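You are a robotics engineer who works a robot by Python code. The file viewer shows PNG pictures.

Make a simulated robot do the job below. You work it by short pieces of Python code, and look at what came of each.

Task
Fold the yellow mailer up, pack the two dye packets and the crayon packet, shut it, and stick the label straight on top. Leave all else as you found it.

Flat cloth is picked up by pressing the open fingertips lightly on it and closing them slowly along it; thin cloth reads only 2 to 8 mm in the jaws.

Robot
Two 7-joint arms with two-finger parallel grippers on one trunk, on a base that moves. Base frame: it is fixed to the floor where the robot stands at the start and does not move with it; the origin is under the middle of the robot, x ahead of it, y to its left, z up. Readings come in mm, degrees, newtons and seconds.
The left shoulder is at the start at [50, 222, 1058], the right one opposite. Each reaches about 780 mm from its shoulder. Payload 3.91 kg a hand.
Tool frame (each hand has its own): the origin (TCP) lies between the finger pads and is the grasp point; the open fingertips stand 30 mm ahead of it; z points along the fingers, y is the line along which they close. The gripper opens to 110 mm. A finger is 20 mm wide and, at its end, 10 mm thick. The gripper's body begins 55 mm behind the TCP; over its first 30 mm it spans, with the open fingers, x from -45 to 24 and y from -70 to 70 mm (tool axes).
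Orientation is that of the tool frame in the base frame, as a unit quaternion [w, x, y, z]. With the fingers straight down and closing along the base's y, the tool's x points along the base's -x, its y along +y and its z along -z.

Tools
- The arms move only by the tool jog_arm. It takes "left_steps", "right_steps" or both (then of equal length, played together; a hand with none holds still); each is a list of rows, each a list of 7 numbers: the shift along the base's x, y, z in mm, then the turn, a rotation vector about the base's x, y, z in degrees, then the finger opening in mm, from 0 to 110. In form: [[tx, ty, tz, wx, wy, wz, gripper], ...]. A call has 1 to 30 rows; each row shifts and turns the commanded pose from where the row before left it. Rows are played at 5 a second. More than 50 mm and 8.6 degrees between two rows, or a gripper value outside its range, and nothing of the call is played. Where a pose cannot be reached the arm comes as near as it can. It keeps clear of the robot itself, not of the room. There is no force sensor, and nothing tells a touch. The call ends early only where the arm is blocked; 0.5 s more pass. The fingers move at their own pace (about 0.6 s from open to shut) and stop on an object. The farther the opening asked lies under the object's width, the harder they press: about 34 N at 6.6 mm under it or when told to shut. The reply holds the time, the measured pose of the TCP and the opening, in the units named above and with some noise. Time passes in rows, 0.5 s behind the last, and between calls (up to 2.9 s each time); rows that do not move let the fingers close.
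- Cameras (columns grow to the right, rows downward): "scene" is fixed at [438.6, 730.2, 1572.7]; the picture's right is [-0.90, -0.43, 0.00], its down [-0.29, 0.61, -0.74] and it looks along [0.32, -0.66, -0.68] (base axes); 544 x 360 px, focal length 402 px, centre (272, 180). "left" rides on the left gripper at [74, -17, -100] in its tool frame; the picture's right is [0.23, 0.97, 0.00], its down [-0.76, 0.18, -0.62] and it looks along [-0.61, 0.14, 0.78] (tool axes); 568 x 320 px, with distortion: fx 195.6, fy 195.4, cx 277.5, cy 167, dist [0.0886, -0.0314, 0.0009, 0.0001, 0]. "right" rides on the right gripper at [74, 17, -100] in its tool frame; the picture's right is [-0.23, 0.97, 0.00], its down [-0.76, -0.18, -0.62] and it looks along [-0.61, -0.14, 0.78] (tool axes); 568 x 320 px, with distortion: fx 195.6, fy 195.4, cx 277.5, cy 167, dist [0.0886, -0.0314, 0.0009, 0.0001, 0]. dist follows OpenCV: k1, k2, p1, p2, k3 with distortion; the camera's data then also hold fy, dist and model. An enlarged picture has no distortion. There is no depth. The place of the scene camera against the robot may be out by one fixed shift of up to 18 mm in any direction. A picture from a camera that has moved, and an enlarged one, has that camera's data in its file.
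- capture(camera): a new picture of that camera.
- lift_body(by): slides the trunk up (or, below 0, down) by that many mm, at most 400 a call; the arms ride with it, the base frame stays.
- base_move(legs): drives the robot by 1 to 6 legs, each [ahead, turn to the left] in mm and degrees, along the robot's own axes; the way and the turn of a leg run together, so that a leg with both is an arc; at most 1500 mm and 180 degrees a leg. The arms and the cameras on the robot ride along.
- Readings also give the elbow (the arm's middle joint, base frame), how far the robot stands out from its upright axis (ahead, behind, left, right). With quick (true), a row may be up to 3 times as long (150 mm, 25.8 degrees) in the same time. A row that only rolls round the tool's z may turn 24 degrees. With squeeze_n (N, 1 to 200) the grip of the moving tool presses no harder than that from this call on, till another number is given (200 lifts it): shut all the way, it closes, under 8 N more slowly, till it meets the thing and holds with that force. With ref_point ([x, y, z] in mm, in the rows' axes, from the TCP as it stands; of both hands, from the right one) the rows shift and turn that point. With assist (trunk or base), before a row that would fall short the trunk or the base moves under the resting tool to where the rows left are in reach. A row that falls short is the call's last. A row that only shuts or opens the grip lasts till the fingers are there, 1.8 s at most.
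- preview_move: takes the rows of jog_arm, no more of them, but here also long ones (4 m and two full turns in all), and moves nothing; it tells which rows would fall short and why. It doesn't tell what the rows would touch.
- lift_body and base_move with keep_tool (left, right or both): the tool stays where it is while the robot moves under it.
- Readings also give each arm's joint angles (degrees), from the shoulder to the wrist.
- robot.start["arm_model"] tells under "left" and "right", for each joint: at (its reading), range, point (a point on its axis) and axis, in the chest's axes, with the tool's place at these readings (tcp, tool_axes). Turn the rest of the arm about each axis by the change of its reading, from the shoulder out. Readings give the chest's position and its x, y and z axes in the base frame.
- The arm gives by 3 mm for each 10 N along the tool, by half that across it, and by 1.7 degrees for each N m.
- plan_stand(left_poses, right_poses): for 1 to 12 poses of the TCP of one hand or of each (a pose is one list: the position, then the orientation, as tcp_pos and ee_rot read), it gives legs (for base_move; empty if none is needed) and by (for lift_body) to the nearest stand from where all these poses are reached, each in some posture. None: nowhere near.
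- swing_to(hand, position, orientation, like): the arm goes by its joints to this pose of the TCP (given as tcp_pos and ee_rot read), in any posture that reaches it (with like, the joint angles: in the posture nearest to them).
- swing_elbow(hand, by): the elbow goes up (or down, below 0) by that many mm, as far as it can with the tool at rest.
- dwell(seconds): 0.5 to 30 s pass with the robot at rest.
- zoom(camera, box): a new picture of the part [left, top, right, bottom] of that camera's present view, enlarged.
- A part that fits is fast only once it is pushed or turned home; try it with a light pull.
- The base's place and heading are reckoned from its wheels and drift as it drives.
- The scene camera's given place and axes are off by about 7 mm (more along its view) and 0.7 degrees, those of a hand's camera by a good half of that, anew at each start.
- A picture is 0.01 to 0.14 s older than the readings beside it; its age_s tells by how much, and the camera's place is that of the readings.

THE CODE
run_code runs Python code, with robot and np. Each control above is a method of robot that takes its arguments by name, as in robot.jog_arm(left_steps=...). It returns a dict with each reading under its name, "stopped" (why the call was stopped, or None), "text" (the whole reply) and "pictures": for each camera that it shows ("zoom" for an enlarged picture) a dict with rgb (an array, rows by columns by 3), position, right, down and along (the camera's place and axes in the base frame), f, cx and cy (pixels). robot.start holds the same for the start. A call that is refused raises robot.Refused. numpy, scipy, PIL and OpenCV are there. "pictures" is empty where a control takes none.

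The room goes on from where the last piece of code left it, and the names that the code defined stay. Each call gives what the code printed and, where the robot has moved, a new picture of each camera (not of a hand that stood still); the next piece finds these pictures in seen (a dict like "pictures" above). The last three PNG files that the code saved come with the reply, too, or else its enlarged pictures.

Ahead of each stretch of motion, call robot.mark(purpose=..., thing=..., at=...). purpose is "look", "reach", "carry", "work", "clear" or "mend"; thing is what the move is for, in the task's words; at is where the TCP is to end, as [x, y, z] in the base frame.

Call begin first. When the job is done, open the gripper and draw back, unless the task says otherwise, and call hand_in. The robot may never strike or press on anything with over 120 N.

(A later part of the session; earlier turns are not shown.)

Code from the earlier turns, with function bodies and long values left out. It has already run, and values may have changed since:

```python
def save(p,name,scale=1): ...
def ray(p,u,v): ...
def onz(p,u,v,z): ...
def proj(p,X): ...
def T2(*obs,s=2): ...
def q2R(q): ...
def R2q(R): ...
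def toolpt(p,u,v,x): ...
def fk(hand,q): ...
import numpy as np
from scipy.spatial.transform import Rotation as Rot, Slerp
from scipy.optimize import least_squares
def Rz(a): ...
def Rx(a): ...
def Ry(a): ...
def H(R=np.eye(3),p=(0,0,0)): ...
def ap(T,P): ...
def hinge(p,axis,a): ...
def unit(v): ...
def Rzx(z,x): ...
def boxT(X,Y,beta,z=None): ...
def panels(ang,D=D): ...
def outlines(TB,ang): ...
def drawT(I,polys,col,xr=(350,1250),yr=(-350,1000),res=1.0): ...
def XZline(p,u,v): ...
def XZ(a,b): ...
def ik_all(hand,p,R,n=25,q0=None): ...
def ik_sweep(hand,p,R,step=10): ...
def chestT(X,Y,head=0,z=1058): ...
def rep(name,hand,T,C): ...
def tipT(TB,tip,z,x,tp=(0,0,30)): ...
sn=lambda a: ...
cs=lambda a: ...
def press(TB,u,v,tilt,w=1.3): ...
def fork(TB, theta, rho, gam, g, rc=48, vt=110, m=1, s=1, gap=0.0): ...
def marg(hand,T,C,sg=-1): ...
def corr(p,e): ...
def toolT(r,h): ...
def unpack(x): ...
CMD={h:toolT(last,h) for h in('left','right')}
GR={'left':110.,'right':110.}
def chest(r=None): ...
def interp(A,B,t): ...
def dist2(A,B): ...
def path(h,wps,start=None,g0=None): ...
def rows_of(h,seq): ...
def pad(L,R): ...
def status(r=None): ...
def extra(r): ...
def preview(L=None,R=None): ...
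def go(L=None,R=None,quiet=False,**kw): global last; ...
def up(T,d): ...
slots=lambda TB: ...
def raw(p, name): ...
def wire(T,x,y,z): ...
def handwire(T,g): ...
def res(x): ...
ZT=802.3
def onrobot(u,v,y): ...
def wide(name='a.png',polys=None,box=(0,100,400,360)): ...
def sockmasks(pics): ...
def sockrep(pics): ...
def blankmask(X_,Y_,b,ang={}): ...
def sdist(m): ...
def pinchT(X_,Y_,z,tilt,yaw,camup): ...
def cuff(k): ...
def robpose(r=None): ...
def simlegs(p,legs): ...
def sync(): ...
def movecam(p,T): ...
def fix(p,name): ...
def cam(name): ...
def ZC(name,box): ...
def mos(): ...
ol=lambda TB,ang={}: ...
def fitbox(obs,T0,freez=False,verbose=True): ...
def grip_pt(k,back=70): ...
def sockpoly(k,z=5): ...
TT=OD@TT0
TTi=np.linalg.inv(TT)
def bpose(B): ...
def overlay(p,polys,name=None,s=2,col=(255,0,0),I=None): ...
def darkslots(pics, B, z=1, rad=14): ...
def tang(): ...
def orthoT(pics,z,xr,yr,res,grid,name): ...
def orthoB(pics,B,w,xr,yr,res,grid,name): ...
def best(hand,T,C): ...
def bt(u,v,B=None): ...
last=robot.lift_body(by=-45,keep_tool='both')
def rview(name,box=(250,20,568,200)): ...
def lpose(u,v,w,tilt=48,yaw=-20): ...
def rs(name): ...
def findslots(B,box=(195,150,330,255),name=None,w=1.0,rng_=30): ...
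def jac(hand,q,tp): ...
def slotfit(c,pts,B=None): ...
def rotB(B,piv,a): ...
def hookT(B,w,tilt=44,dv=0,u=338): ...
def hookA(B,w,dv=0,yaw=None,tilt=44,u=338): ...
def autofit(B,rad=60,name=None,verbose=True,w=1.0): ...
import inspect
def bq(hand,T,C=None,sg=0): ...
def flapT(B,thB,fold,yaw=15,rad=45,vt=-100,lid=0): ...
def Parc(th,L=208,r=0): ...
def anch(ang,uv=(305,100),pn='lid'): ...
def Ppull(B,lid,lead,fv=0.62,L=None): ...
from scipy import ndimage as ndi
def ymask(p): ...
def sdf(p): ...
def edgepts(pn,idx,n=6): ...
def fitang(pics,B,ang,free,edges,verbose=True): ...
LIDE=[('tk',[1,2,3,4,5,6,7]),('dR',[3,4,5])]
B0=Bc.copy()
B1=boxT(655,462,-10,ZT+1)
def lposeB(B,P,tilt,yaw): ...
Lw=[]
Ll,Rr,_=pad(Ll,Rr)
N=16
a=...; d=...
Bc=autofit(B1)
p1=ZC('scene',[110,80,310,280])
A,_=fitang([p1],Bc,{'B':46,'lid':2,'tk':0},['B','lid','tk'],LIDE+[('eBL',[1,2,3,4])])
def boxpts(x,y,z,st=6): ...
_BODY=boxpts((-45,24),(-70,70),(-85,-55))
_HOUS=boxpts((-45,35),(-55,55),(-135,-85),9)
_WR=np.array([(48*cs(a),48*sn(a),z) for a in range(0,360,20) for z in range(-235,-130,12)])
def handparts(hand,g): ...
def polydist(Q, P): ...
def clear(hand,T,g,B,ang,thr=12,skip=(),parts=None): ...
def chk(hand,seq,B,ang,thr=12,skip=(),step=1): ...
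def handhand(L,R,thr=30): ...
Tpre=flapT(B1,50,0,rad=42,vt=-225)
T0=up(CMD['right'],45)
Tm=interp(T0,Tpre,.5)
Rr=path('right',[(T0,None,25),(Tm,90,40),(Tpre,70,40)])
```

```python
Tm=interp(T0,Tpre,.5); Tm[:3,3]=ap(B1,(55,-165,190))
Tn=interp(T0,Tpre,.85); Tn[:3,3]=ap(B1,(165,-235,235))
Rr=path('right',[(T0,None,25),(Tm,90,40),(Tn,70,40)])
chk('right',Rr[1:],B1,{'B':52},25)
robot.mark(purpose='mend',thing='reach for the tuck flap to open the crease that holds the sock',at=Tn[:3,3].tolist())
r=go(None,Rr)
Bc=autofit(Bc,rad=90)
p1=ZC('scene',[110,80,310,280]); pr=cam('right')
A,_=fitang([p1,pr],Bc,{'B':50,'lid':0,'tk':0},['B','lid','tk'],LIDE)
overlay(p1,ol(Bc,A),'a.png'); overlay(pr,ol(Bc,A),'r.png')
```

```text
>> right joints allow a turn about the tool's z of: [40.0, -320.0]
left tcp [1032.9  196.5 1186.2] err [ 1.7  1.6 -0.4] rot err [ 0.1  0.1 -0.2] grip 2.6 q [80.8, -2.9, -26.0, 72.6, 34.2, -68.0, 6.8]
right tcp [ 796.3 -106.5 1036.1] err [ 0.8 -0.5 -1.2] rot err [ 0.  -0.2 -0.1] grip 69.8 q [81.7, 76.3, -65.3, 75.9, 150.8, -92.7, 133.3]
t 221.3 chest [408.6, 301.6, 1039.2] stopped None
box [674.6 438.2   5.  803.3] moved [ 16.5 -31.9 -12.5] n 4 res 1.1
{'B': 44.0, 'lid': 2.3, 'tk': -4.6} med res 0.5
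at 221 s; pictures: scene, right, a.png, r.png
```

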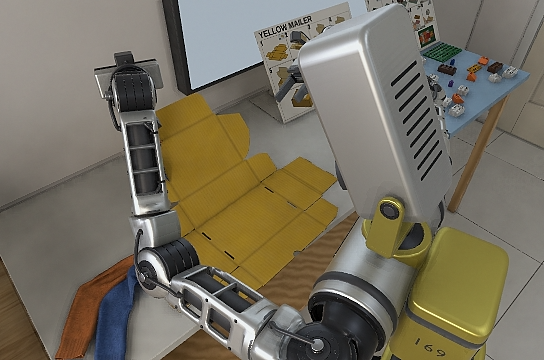

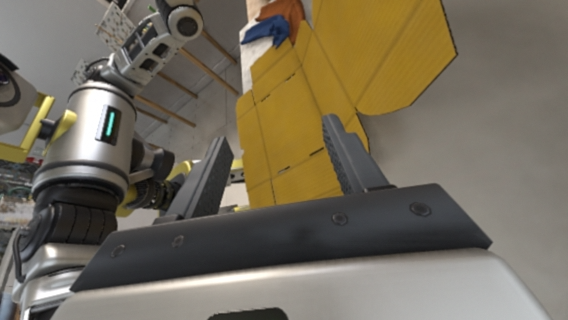

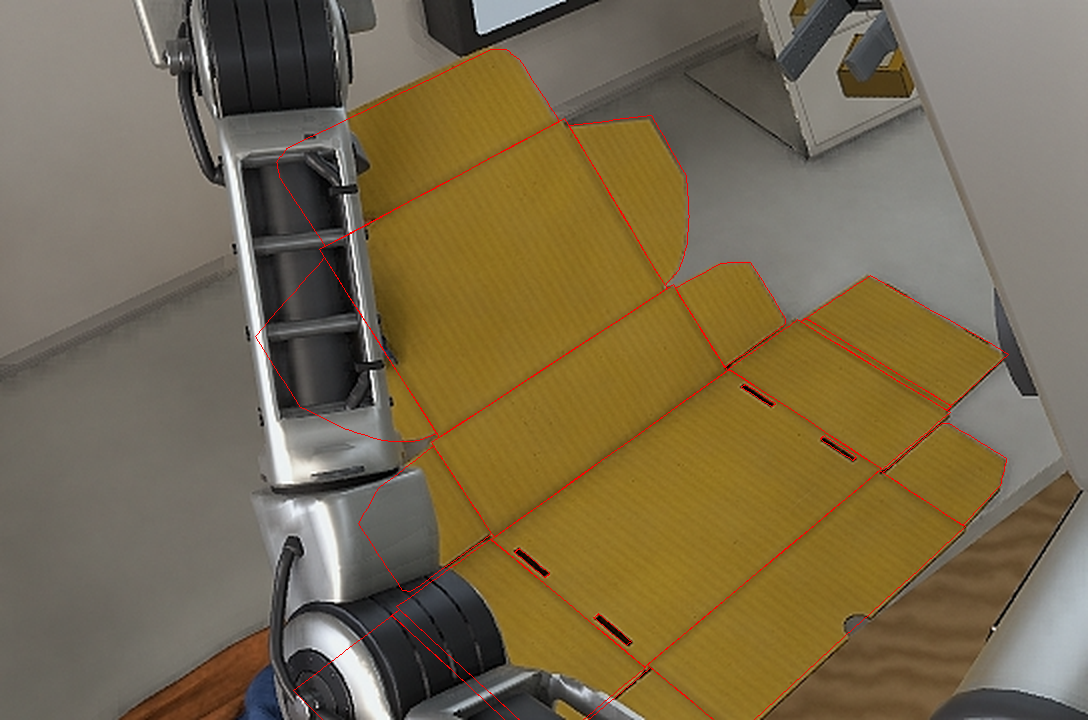

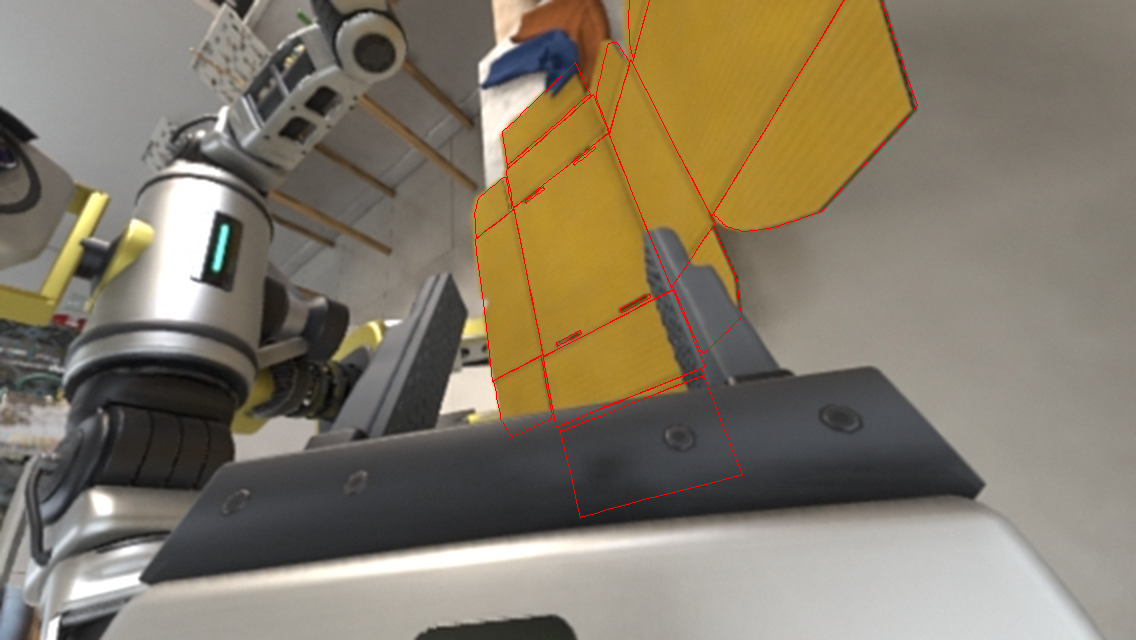

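```python
def tsh(T,dX=0,dY=0,dz=0): T=T.copy(); T[:3,3]+=TT[:3,:3]@np.array([dX,dY,dz],float); return T
Lp=TTi@CMD['left']; print('pinch',ap(Lp,(10,0,30)),'anchor',ap(TTi@Bc,anch(A)))
T1=tsh(CMD['left'],-75,-30,10); print(bq('left',T1,sg=-1))
Ll=path('left',[(T1,0,14)]); handhand(Ll,None)
robot.mark(purpose='mend',thing='tow the mailer nearer by the caught sock',at=T1[:3,3].tolist())
r=go(Ll)
Bc=autofit(Bc,rad=100)
p1=ZC('scene',[130,80,330,280]); pr=cam('right')
A,_=fitang([p1,pr],Bc,{'B':48,'lid':0,'tk':0},['B','lid','tk'],LIDE)
overlay(p1,ol(Bc,A),'a.png'); overlay(pr,ol(Bc,A),'r.png')
def flapG(B,A,fold=None,yaw=10,rad=42,vt=-100):
    a=dict(A)
    if fold is not None: a['tk']=fold
    return B@panels(a)['tk'][0]@H(Rzx(np.array([-sn(yaw),cs(yaw),0]),(1,0,0)),(305+rad,vt,0))
for y in(0,10): print(y,bq('right',flapG(Bc,A,yaw=y),sg=-1),bq('right',flapG(Bc,A,yaw=y,vt=-160),sg=-1))
```

```text
pinch [ 905.5  560.6 1170.6] anchor [901.7 558.6 965.9]
(32, [138, 21, -114, 92, 69, -27, 69])
hand-hand min 292 at row 5
>> left joints allow a turn about the tool's z of: [360.0, -170.0]
left tcp [ 952.1  196.4 1196.3] err [ 1.7  0.8 -0.3] rot err [ 0.  -0.1 -0.2] grip 2.6 q [77.6, -2.4, -27.6, 92.3, 30.6, -81.3, 17.4]
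right tcp [ 796.4 -106.3 1036.1] err [ 0.9 -0.3 -1.2] rot err [-0.1 -0.3 -0.1] grip 69.8 q [81.7, 76.3, -65.3, 75.9, 150.7, -92.7, 133.3]
t 223.8 chest [408.5, 301.6, 1039.2] stopped None
box [661.6 436.2   8.8 803.3] moved [-13.1  -0.9   3.7] n 3 res 3.1
{'B': 53.1, 'lid': -4.1, 'tk': -1.3} med res 0.42
0 (17, [93, 27, -128, 19, -145, -95, 123]) None
10 None None
at 225 s; pictures: scene, left, a.png, r.png
```

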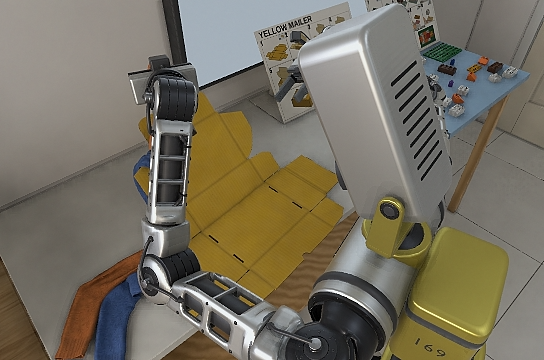

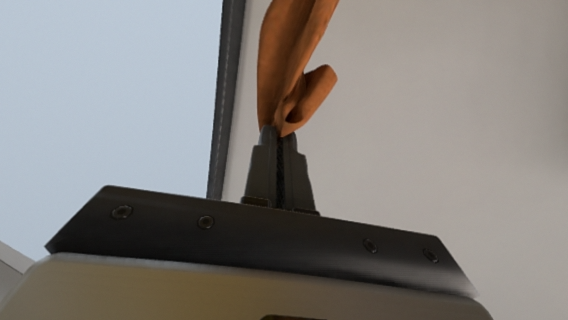

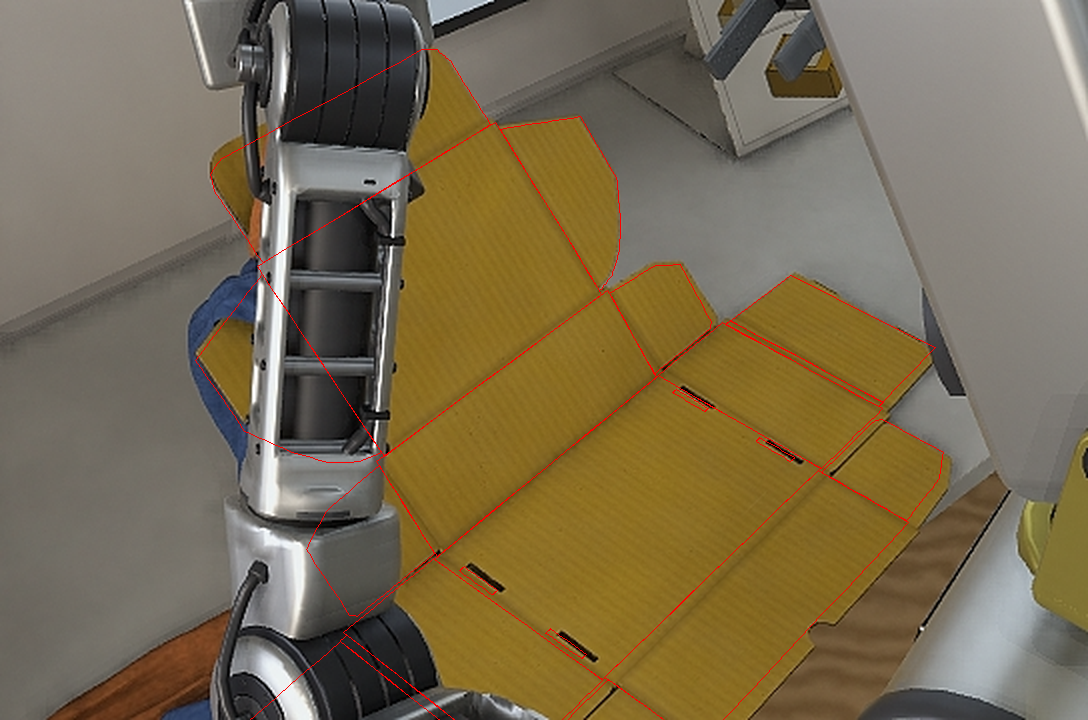

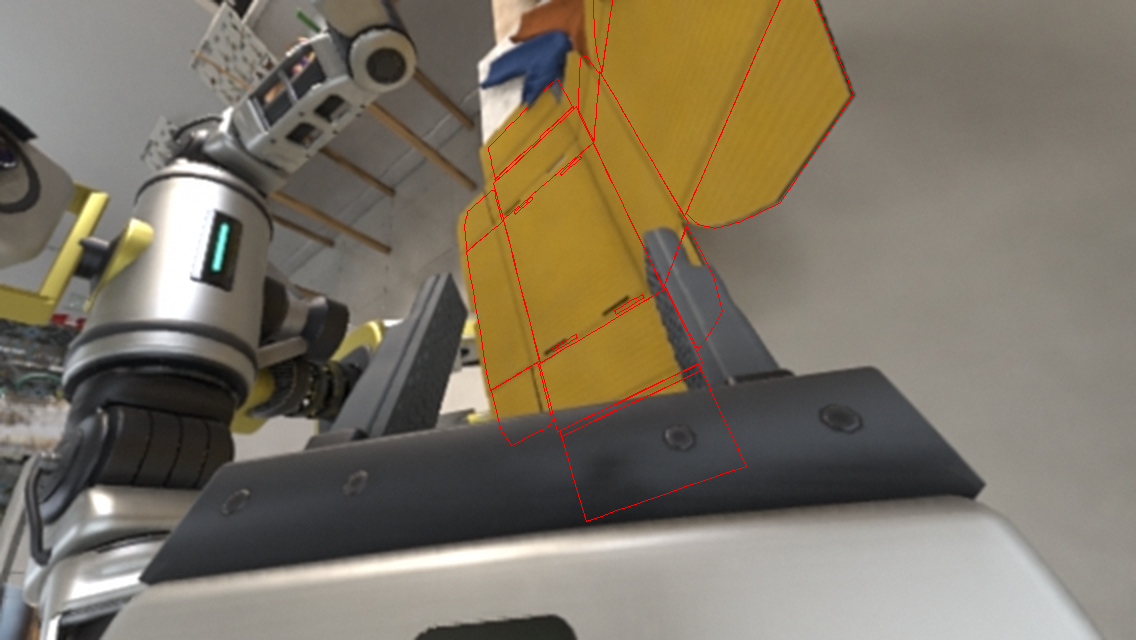

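```python
T1=tsh(CMD['left'],30,-85,-10); print(bq('left',T1,sg=-1))
Ll=path('left',[(T1,0,14)]); handhand(Ll,None); preview(Ll)
r=go(Ll)
Bc=autofit(Bc,rad=100)
p1=ZC('scene',[130,80,330,280]); pr=cam('right')
A,_=fitang([p1,pr],Bc,{'B':48,'lid':0,'tk':0},['B','lid','tk'],LIDE)
overlay(p1,ol(Bc,A),'a.png'); overlay(pr,ol(Bc,A),'r.png')
for y in(0,10): print(y,bq('right',flapG(Bc,A,yaw=y),sg=-1),bq('right',flapG(Bc,A,yaw=y,vt=-160),sg=-1))
```

```text
(25, [139, 3, -119, 80, 69, -25, 79])
hand-hand min 215 at row 6
preview 7 rows: every row is in reach
>> left joints allow a turn about the tool's z of: [340.0, -160.0]
left tcp [ 948.   105.1 1187.1] err [ 2.1 -0.5  0.5] rot err [ 0.  -0.1 -0.2] grip 2.6 q [81.7, -11.9, -35.5, 79.4, 23.9, -73.3, 23.3]
right tcp [ 796.5 -106.3 1035.9] err [ 1.  -0.3 -1.4] rot err [-0.1 -0.3 -0.1] grip 69.8 q [85.1, 76.6, -69.6, 75.9, 151.7, -92.3, 132.5]
t 229.9 chest [408.7, 301.4, 1039.1] stopped None
box [658.3 392.5  -3.1 803.3] moved [ -9.9 -42.6 -11.9] n 4 res 3.9
{'B': 45.9, 'lid': 4.1, 'tk': -4.0} med res 0.59
0 (23, [62, 47, -33, 50, 140, -82, 147]) (22, [63, 49, -29, 41, 138, -93, 145])
10 (20, [73, 43, -42, 37, 137, -94, 144]) (11, [98, 44, -135, 22, -150, -104, 124])
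at 231 s; pictures: scene, left, a.png, r.png
```

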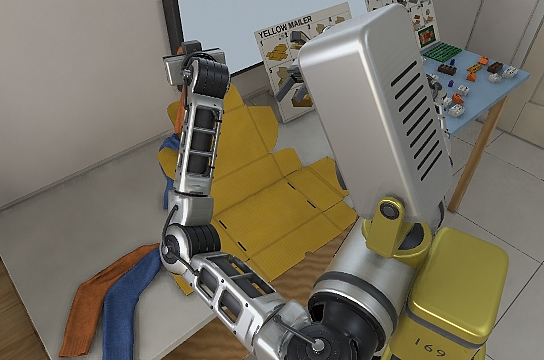

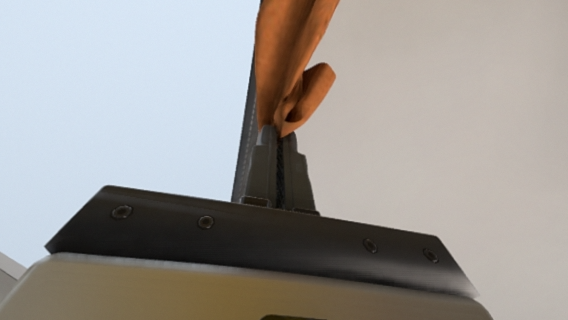

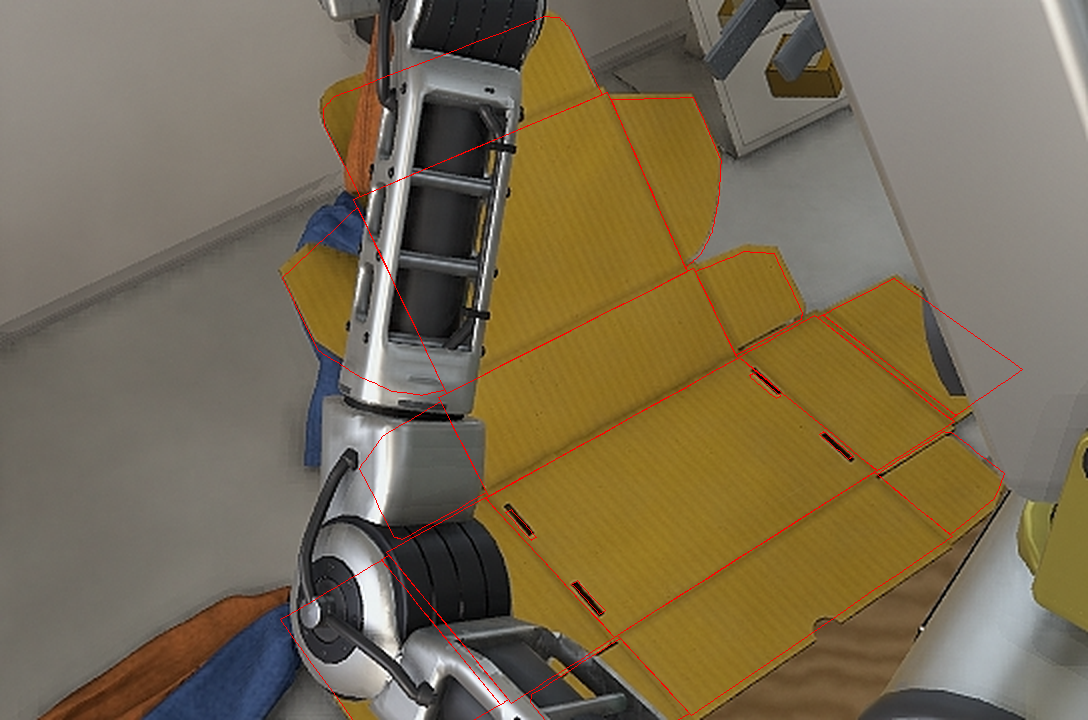

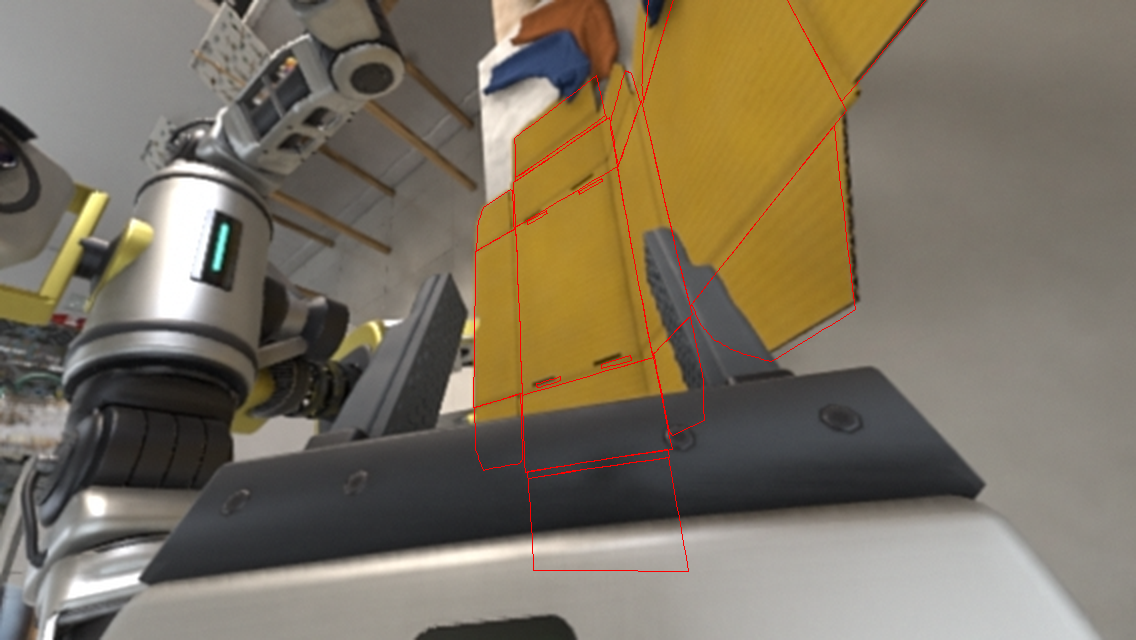

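```python
POSEK=('du','dv','dw','db','rx','ry')
def dB(d): return H(Rot.from_rotvec(np.radians([d.get('rx',0),d.get('ry',0),d.get('db',0)])).as_matrix(),(d.get('du',0),d.get('dv',0),d.get('dw',0)))
def fitang(pics,B,ang,free,edges,verbose=True,scales=(8,3,1)):
    S=[sdf(p) for p in pics]; E=[(pn,edgepts(pn,idx)) for pn,idx in edges]
    def f(x):
        d=dict(zip(free,x)); a=dict(ang); a.update({k:v for k,v in d.items() if k not in POSEK})
        Bn=B@dB(d); Pn=panels(a); X=np.concatenate([ap(Bn@Pn[pn][0],Q) for pn,Q in E]); out=[]
        for p,s_ in zip(pics,S):
            uv=proj(p,X); q=X-p['position']; ok=q@p['along']>0.4*np.linalg.norm(q,axis=1)
            out.append(ok*ndi.map_coordinates(s_,[uv[:,1]-.5,uv[:,0]-.5],order=1,mode='constant',cval=0))
        return np.concatenate(out)
    x=np.array([ang.get(k,0.) for k in free])+100
    for fs in scales: s_=least_squares(lambda y:f(y-100),x,loss='cauchy',f_scale=fs,diff_step=2e-3); x=s_.x
    d=dict(zip(free,x-100)); a=dict(ang); a.update({k:round(float(v),1) for k,v in d.items() if k not in POSEK})
    if verbose: print({k:round(float(v),1) for k,v in d.items()},'med res',np.median(np.abs(s_.fun)).round(2))
    return a,B@dB(d)
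ALLE=LIDE+[('dL',[1,2,3,4]),('eBR',[1,2,3,4]),('F',[2]),('eFR',[1,2,3,4]),('iR',[1,2,3]),('iL',[1,2,3]),('eFL',[1,2,3,4])]
A2,B2=fitang([p1,pr],Bc,A,['B','lid','tk','F','du','dv','dw','db','rx','ry'],ALLE,scales=(3,1))
overlay(p1,ol(B2,A2),'a.png'); overlay(pr,ol(B2,A2),'r.png')
print(ap(TTi,flapG(Bc,A)[:3,3]),ap(TTi,flapG(B2,A2)[:3,3]))
ps=cam('scene'); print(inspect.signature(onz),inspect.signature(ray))
for px in((735,155),(615,75)): print(ap(TTi,onz(p1,np.array(px)/2,ZT-1)))
o=ps['position'];d=ray(ps,np.array((510,63))/2)
d=d[1] if isinstance(d,tuple) else d
for z in(1000,1050,1100): print(z,ap(TTi,onz(ps,np.array((510,63))/2,z)))
```

```text
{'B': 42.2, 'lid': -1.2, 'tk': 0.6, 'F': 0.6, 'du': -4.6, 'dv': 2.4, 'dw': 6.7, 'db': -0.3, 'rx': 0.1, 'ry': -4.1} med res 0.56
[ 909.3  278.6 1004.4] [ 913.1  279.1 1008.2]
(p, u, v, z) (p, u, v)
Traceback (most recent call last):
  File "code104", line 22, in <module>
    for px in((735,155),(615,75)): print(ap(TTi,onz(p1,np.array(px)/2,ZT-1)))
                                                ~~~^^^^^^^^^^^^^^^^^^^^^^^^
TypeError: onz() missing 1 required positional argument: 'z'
at 234 s; pictures: a.png, r.png
```

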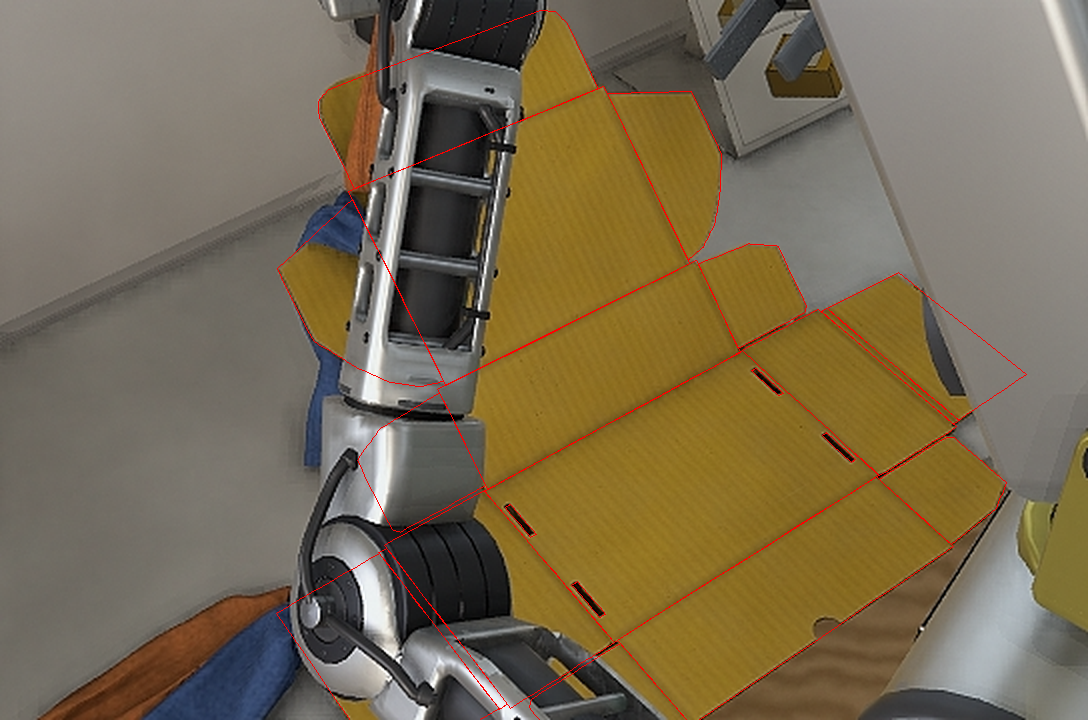

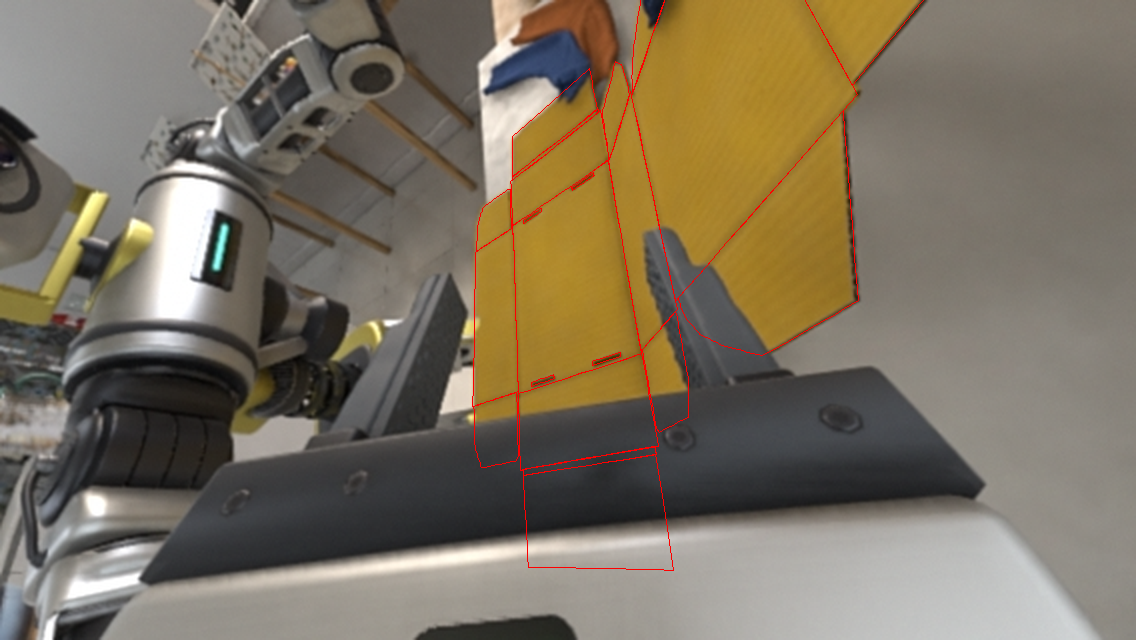

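```python
for px in((735,155),(615,75)): print(ap(TTi,onz(p1,px[0]/2,px[1]/2,ZT-1)))
for z in(1000,1050,1100,1150): print(z,ap(TTi,onz(ps,255,31.5,z)))
Tg=flapG(B2,A2,yaw=5,rad=42,vt=-95); Tp=flapG(B2,A2,yaw=5,rad=42,vt=-160)
for T in(CMD['right'],Tp,Tg):
    for n,Q in handparts('right',70).items():
        Qt=ap(TTi@T,Q); print(n,Qt.min(0).round(),Qt.max(0).round(),end='; ')
    print()
```

```text
[935.1  83.9 802.3]
[1116.2   78.6  802.3]
1000 [1198.7  -23.2 1001. ]
1050 [1105.3   53.3 1051. ]
1100 [1012.   129.7 1101. ]
1150 [ 918.6  206.2 1151. ]
f+ [799. 147. 999.] [ 835.  233. 1053.]; f- [ 727.  149. 1033.] [ 758.  234. 1089.]; body [705. 105. 993.] [ 864.  164. 1121.]; hous [ 723.   60. 1011.] [ 863.  141. 1143.]; wrist [ 753.  -31. 1049.] [ 863.   96. 1174.]; cam [ 814.   79. 1105.] [ 867.  163. 1167.]; 
f+ [927. 162. 966.] [952. 248. 994.]; f- [ 867.  165. 1024.] [ 892.  251. 1053.]; body [828. 129. 930.] [ 976.  168. 1079.]; hous [839.  80. 943.] [ 973.  138. 1080.]; wrist [862. -18. 969.] [ 958.   83. 1070.]; cam [ 936.   70. 1031.] [1001.  136. 1084.]; 
f+ [931. 227. 966.] [956. 313. 994.]; f- [ 871.  230. 1024.] [ 895.  316. 1054.]; body [832. 194. 931.] [ 980.  233. 1079.]; hous [843. 145. 943.] [ 977.  203. 1080.]; wrist [866.  47. 969.] [ 961.  148. 1070.]; cam [ 940.  135. 1031.] [1005.  200. 1084.];
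at 234 s; pictures: none, as the robot has not moved
```

```python
P0=ap(TTi,onz(p1,735/2,155/2,ZT-1));P1=ap(TTi,onz(p1,846/2,109/2,ZT-1)); e=unit(P1-P0); print(e)
zs=np.linspace(1000,1150,151); Q=np.array([ap(TTi,onz(ps,255,31.5,z)) for z in zs]); k=np.argmin(np.abs((Q-P0)@e)); print('apex',Q[k]); CARD=np.array([P0,Q[k],Q[k]+e*330,P0+e*330])
def carddist(hand,T,g):
    ex=unit(CARD[1]-CARD[0]);ey=e;R=np.stack([ex,ey,np.cross(ex,ey)],1);F=H(R,CARD[0]);Fi=np.linalg.inv(F)
    return min(polydist(ap(Fi@TTi@T,Q),ap(Fi,CARD)).min() for Q in handparts(hand,g).values())
Tg=flapG(B2,A2,yaw=2,rad=40,vt=-95); Tp=flapG(B2,A2,yaw=0,rad=40,vt=-150)
Tm=interp(CMD['right'],Tp,.55); Tm[:3,3]=ap(B2@panels(A2)['tk'][0],(335,-165,62))
Rr=path('right',[(Tm,60,35),(Tp,56,25),(Tg,40,20)])
chk('right',Rr,B2,A2,14); print([round(carddist('right',*s_)) for s_ in Rr]); handhand(None,Rr); preview(None,Rr)
```

```text
[-0.1 -1.   0. ]
apex [1088.5   67.  1060. ]
[171, 153, 136, 116, 95, 74, 80, 83, 83]
hand-hand min 187 at row 8
preview 9 rows: every row is in reach
at 237 s; pictures: scene
```

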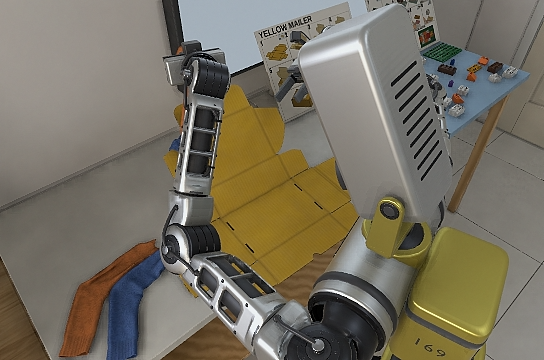

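```python
FREE=['B','lid','tk','du','dv','dw','db','rx','ry']
def refit(B,A,box=[130,60,330,280],hands=('right',),free=FREE,edges=ALLE,scales=(10,4,1.5)):
    pics=[ZC('scene',box)]+[cam(h) for h in hands]
    _,B=fitang(pics,B,A,['du','dv','db'],edges,False,(15,6))
    A,B=fitang(pics,B,A,free,edges,True,scales); return A,B,pics
A3,B3,pics=refit(B2,A2)
overlay(pics[0],ol(B3,A3),'a.png'); overlay(pics[1],ol(B3,A3),'r.png')
Tg=flapG(B3,A3,yaw=2,rad=40,vt=-95); Tp=flapG(B3,A3,yaw=0,rad=40,vt=-150)
print(bpose(B3),ap(TTi,Tg[:3,3]))
Tm=interp(CMD['right'],Tp,.55); Tm[:3,3]=ap(B3@panels(A3)['tk'][0],(335,-165,62))
Rr=path('right',[(Tm,70,35),(Tp,70,25)])
chk('right',Rr,B3,A3,14); cd=min(carddist('right',*s_) for s_ in Rr); print(cd)
if cd>30 and np.linalg.norm(ap(TTi,Tg[:3,3])-(913,279,1008))<70:
    robot.mark(purpose='mend',thing='pinch the tuck flap to open its crease',at=Tg[:3,3].tolist())
    r=go(None,Rr)
    A4,B4,pics=refit(B3,A3)
    Tg2=flapG(B4,A4,yaw=2,rad=40,vt=-95); d=np.linalg.inv(Tg)@Tg2; print('shift',d[:3,3],dist2(Tg,Tg2))
    overlay(pics[0],ol(B4,A4),'a.png'); overlay(pics[1],ol(B4,A4),'r.png')
    if np.linalg.norm(d[:3,3])<22:
        r=go(None,path('right',[(Tg2,50,20),(None,0,20)])+[(Tg2,0)]*2,squeeze_n=200)
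        save(cam('right'),'c.png',2)
```

```text
{'B': 40.6, 'lid': -0.1, 'tk': -2.5, 'du': -2.4, 'dv': -5.9, 'dw': 5.0, 'db': 2.3, 'rx': 1.0, 'ry': -1.8} med res 0.6
[638.8 409.3   4.8 813.9] [ 908.4  335.1 1014.2]
58.71797745728925
>> right joints allow a turn about the tool's z of: [30.0, -320.0]
left tcp [ 947.9  105.5 1187.4] err [ 2.  -0.1  0.8] rot err [ 0.1  0.1 -0.2] grip 2.6 q [81.8, -11.9, -35.4, 79.3, 23.9, -73.3, 23.2]
right tcp [ 952.1  -83.5 1011.5] err [ 0.6  1.7 -1.3] rot err [0.2 0.1 0. ] grip 69.8 q [75.0, 41.4, -47.6, 30.7, 147.7, -96.0, 142.1]
t 242.2 chest [408.5, 301.6, 1038.7] stopped None
{'B': 38.3, 'lid': 2.6, 'tk': -3.1, 'du': 1.4, 'dv': 0.2, 'dw': 2.0, 'db': 0.7, 'rx': 0.7, 'ry': -1.2} med res 0.47
shift [ -6.2 -11.1  -2.2] (np.float64(12.912938696643947), np.float64(1.391995974669318))
>> right joints allow a turn about the tool's z of: [30.0, -320.0]
left tcp [ 947.9  105.4 1187.4] err [ 2.  -0.2  0.8] rot err [ 0.  -0.1 -0.2] grip 2.6 q [81.7, -11.9, -35.4, 79.4, 23.9, -73.3, 23.3]
right tcp [ 956.3  -30.7 1015. ] err [ 0.6  0.7 -2. ] rot err [-0.5  0.2 -0.1] grip 2.4 q [71.2, 42.0, -46.6, 44.9, 146.8, -87.2, 145.5]
t 246.3 chest [408.6, 301.5, 1038.7] stopped None
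at 247 s; pictures: scene, right, a.png, r.png, c.png
```

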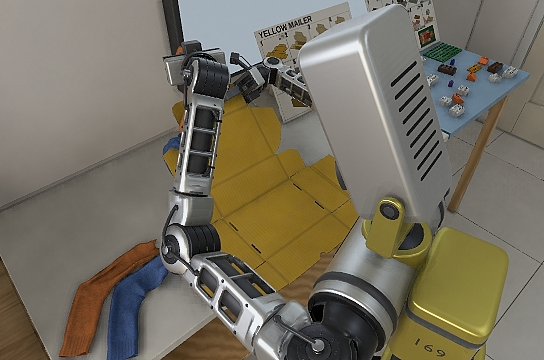

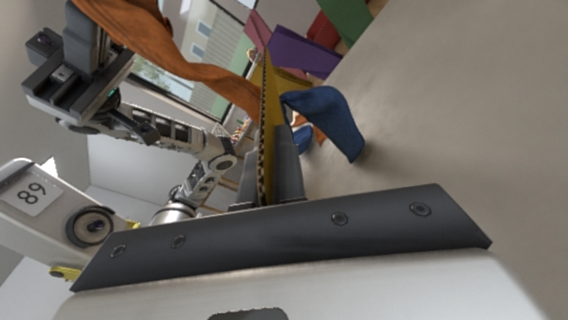

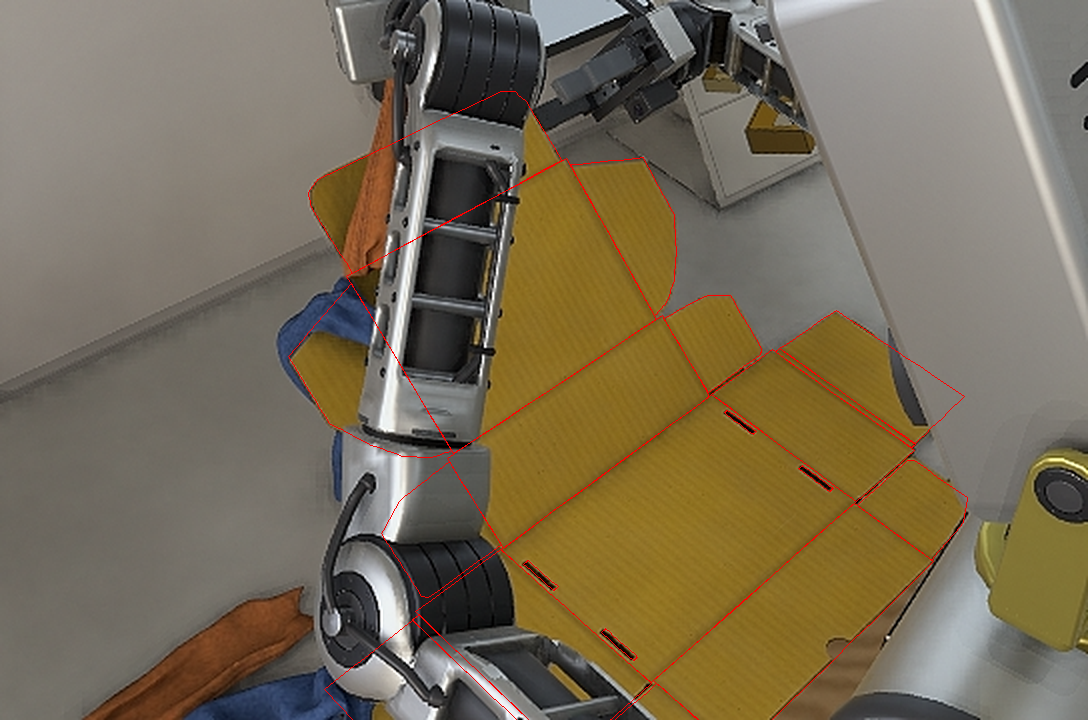

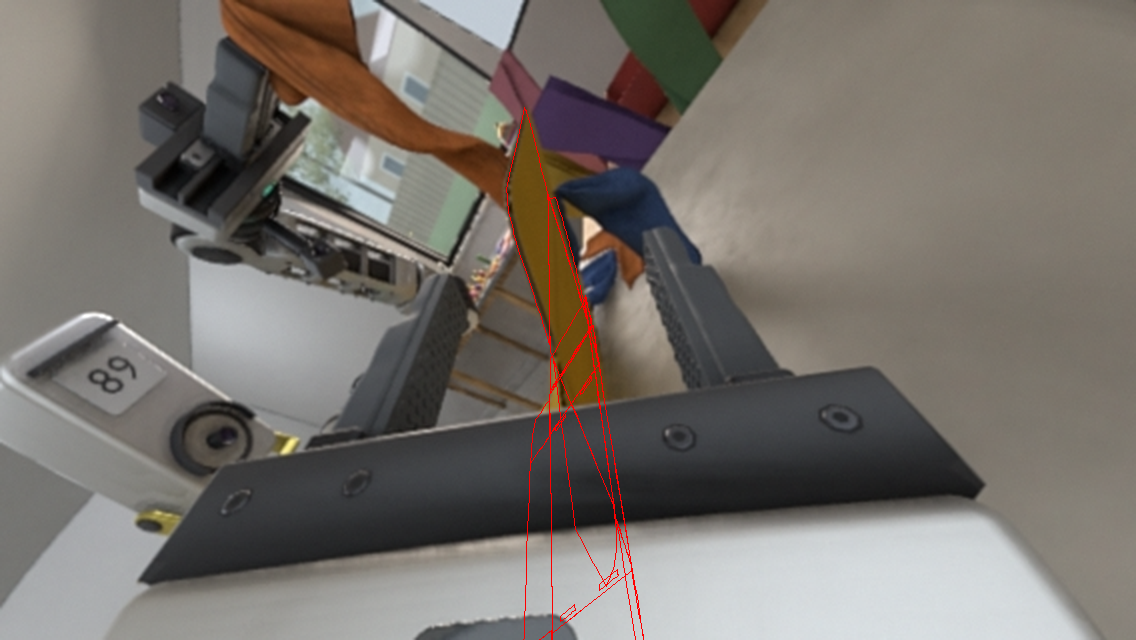

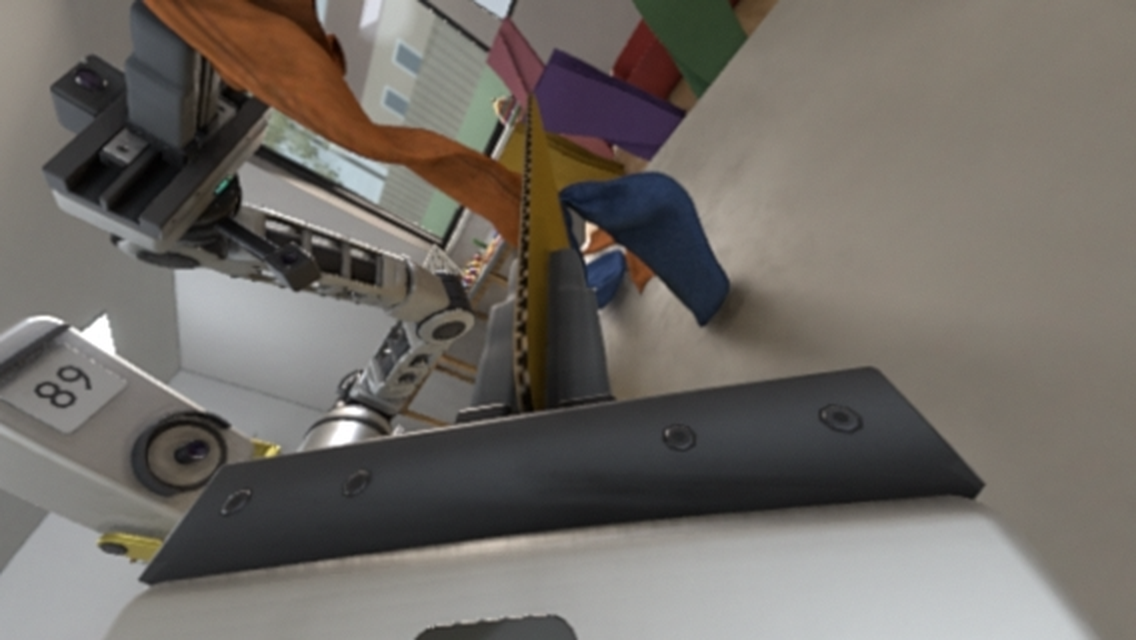

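```python
save(ZC('right',[235,50,335,130]),'c.png',2)
A5,B5,pics=refit(B4,A4,scales=(4,1.5))
overlay(pics[0],ol(B5,A5),'a.png')
G=np.linalg.inv(B5@panels(A5)['tk'][0])@toolT(last,'right'); print(G.round(2), bpose(B5),A5)
```

```text
{'B': 37.4, 'lid': -1.7, 'tk': -26.9, 'du': -13.0, 'dv': 17.5, 'dw': 26.9, 'db': -0.1, 'rx': 4.8, 'ry': -3.0} med res 1.6
[[  0.9   0.4  -0.1 351.2]
 [  0.1  -0.    1.  -65. ]
 [  0.4  -0.9  -0.1  -9.9]
 [  0.    0.    0.    1. ]] [612.9 402.9   1.8 840. ] {'B': 37.4, 'lid': -1.7, 'tk': -26.9, 'F': 0.6}
at 249 s; pictures: c.png, a.png
```

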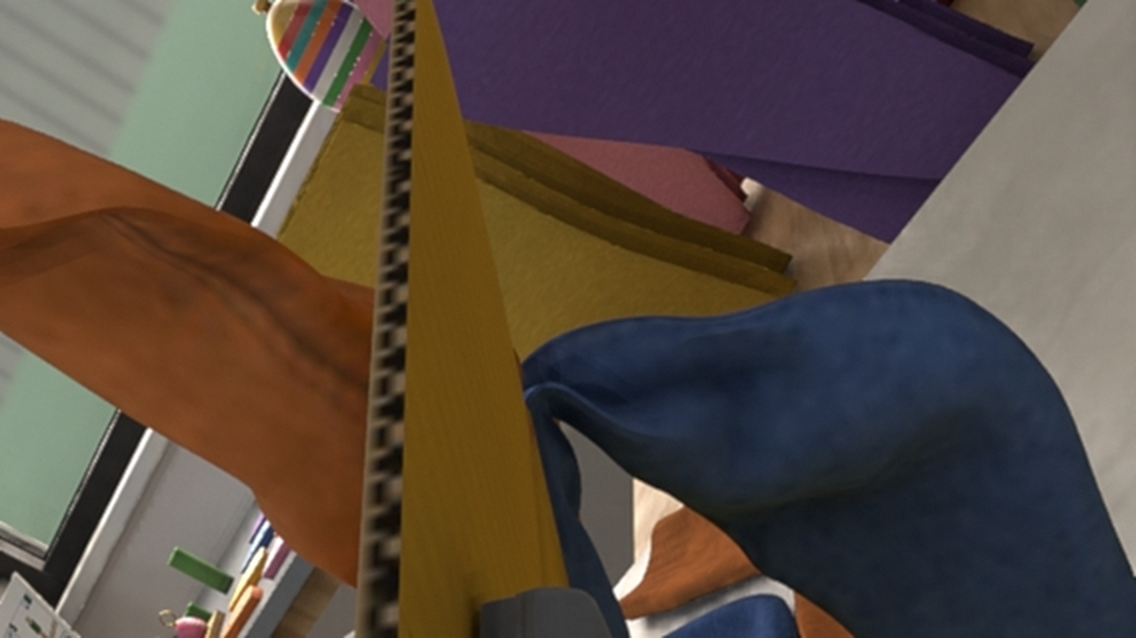

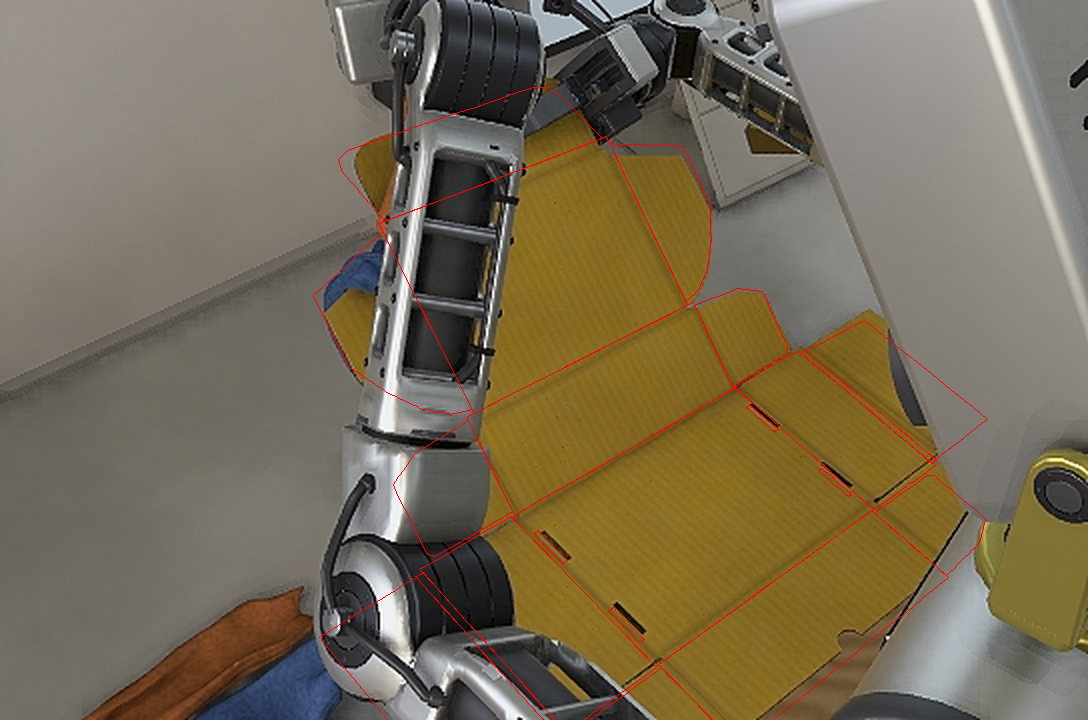

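```python
def Bfrom(T,g3,A): # g3: rad,vt,yaw of the tool on the tuck flap
    G=H(Rzx(np.array([-sn(g3[2]),cs(g3[2]),0]),(1,0,0)),(305+g3[0],g3[1],0)); return T@np.linalg.inv(G)@np.linalg.inv(panels(A)['tk'][0])
def fitheld(pics,T,g3,A,free=('B','lid','tk'),edges=ALLE,scales=(15,6,2),fixg=False):
    S=[sdf(p) for p in pics]; E=[(pn,edgepts(pn,idx)) for pn,idx in edges]
    def f(x):
        a=dict(A); a.update(zip(free,x[3:])); Bn=Bfrom(T,x[:3],a); Pn=panels(a); X=np.concatenate([ap(Bn@Pn[pn][0],Q) for pn,Q in E]); out=[]
        for p,s_ in zip(pics,S):
            uv=proj(p,X); q=X-p['position']; ok=q@p['along']>0.4*np.linalg.norm(q,axis=1)
            out.append(ok*ndi.map_coordinates(s_,[uv[:,1]-.5,uv[:,0]-.5],order=1,mode='constant',cval=0))
        return np.concatenate(out)
    x=np.array([*g3]+[A.get(k,0.) for k in free])+300
    for fs in scales: s_=least_squares(lambda y:f(y-300),x,loss='cauchy',f_scale=fs,diff_step=7e-4); x=s_.x
    x=x-300; a=dict(A); a.update({k:round(float(v),1) for k,v in zip(free,x[3:])}); print(x[:3].round(1),a,'med',np.median(np.abs(s_.fun)).round(2))
    return x[:3],a,Bfrom(T,x[:3],a)
p1=ZC('scene',[130,60,330,280])
g3,A5,B5=fitheld([p1],toolT(last,'right'),(40,-80,-3),A4)
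overlay(p1,ol(B5,A5),'a.png'); overlay(cam('right'),ol(B5,A5),'r.png'); print(bpose(B5),(TTi@B5)[:3,2])
```

```text
[ 50.4 -52.9   2.1] {'B': 45.3, 'lid': -9.6, 'tk': -5.3, 'F': 0.6} med 1.85
[647.2 364.1   5.4 778.9] [-0.2 -0.   1. ]
at 249 s; pictures: a.png, r.png
```

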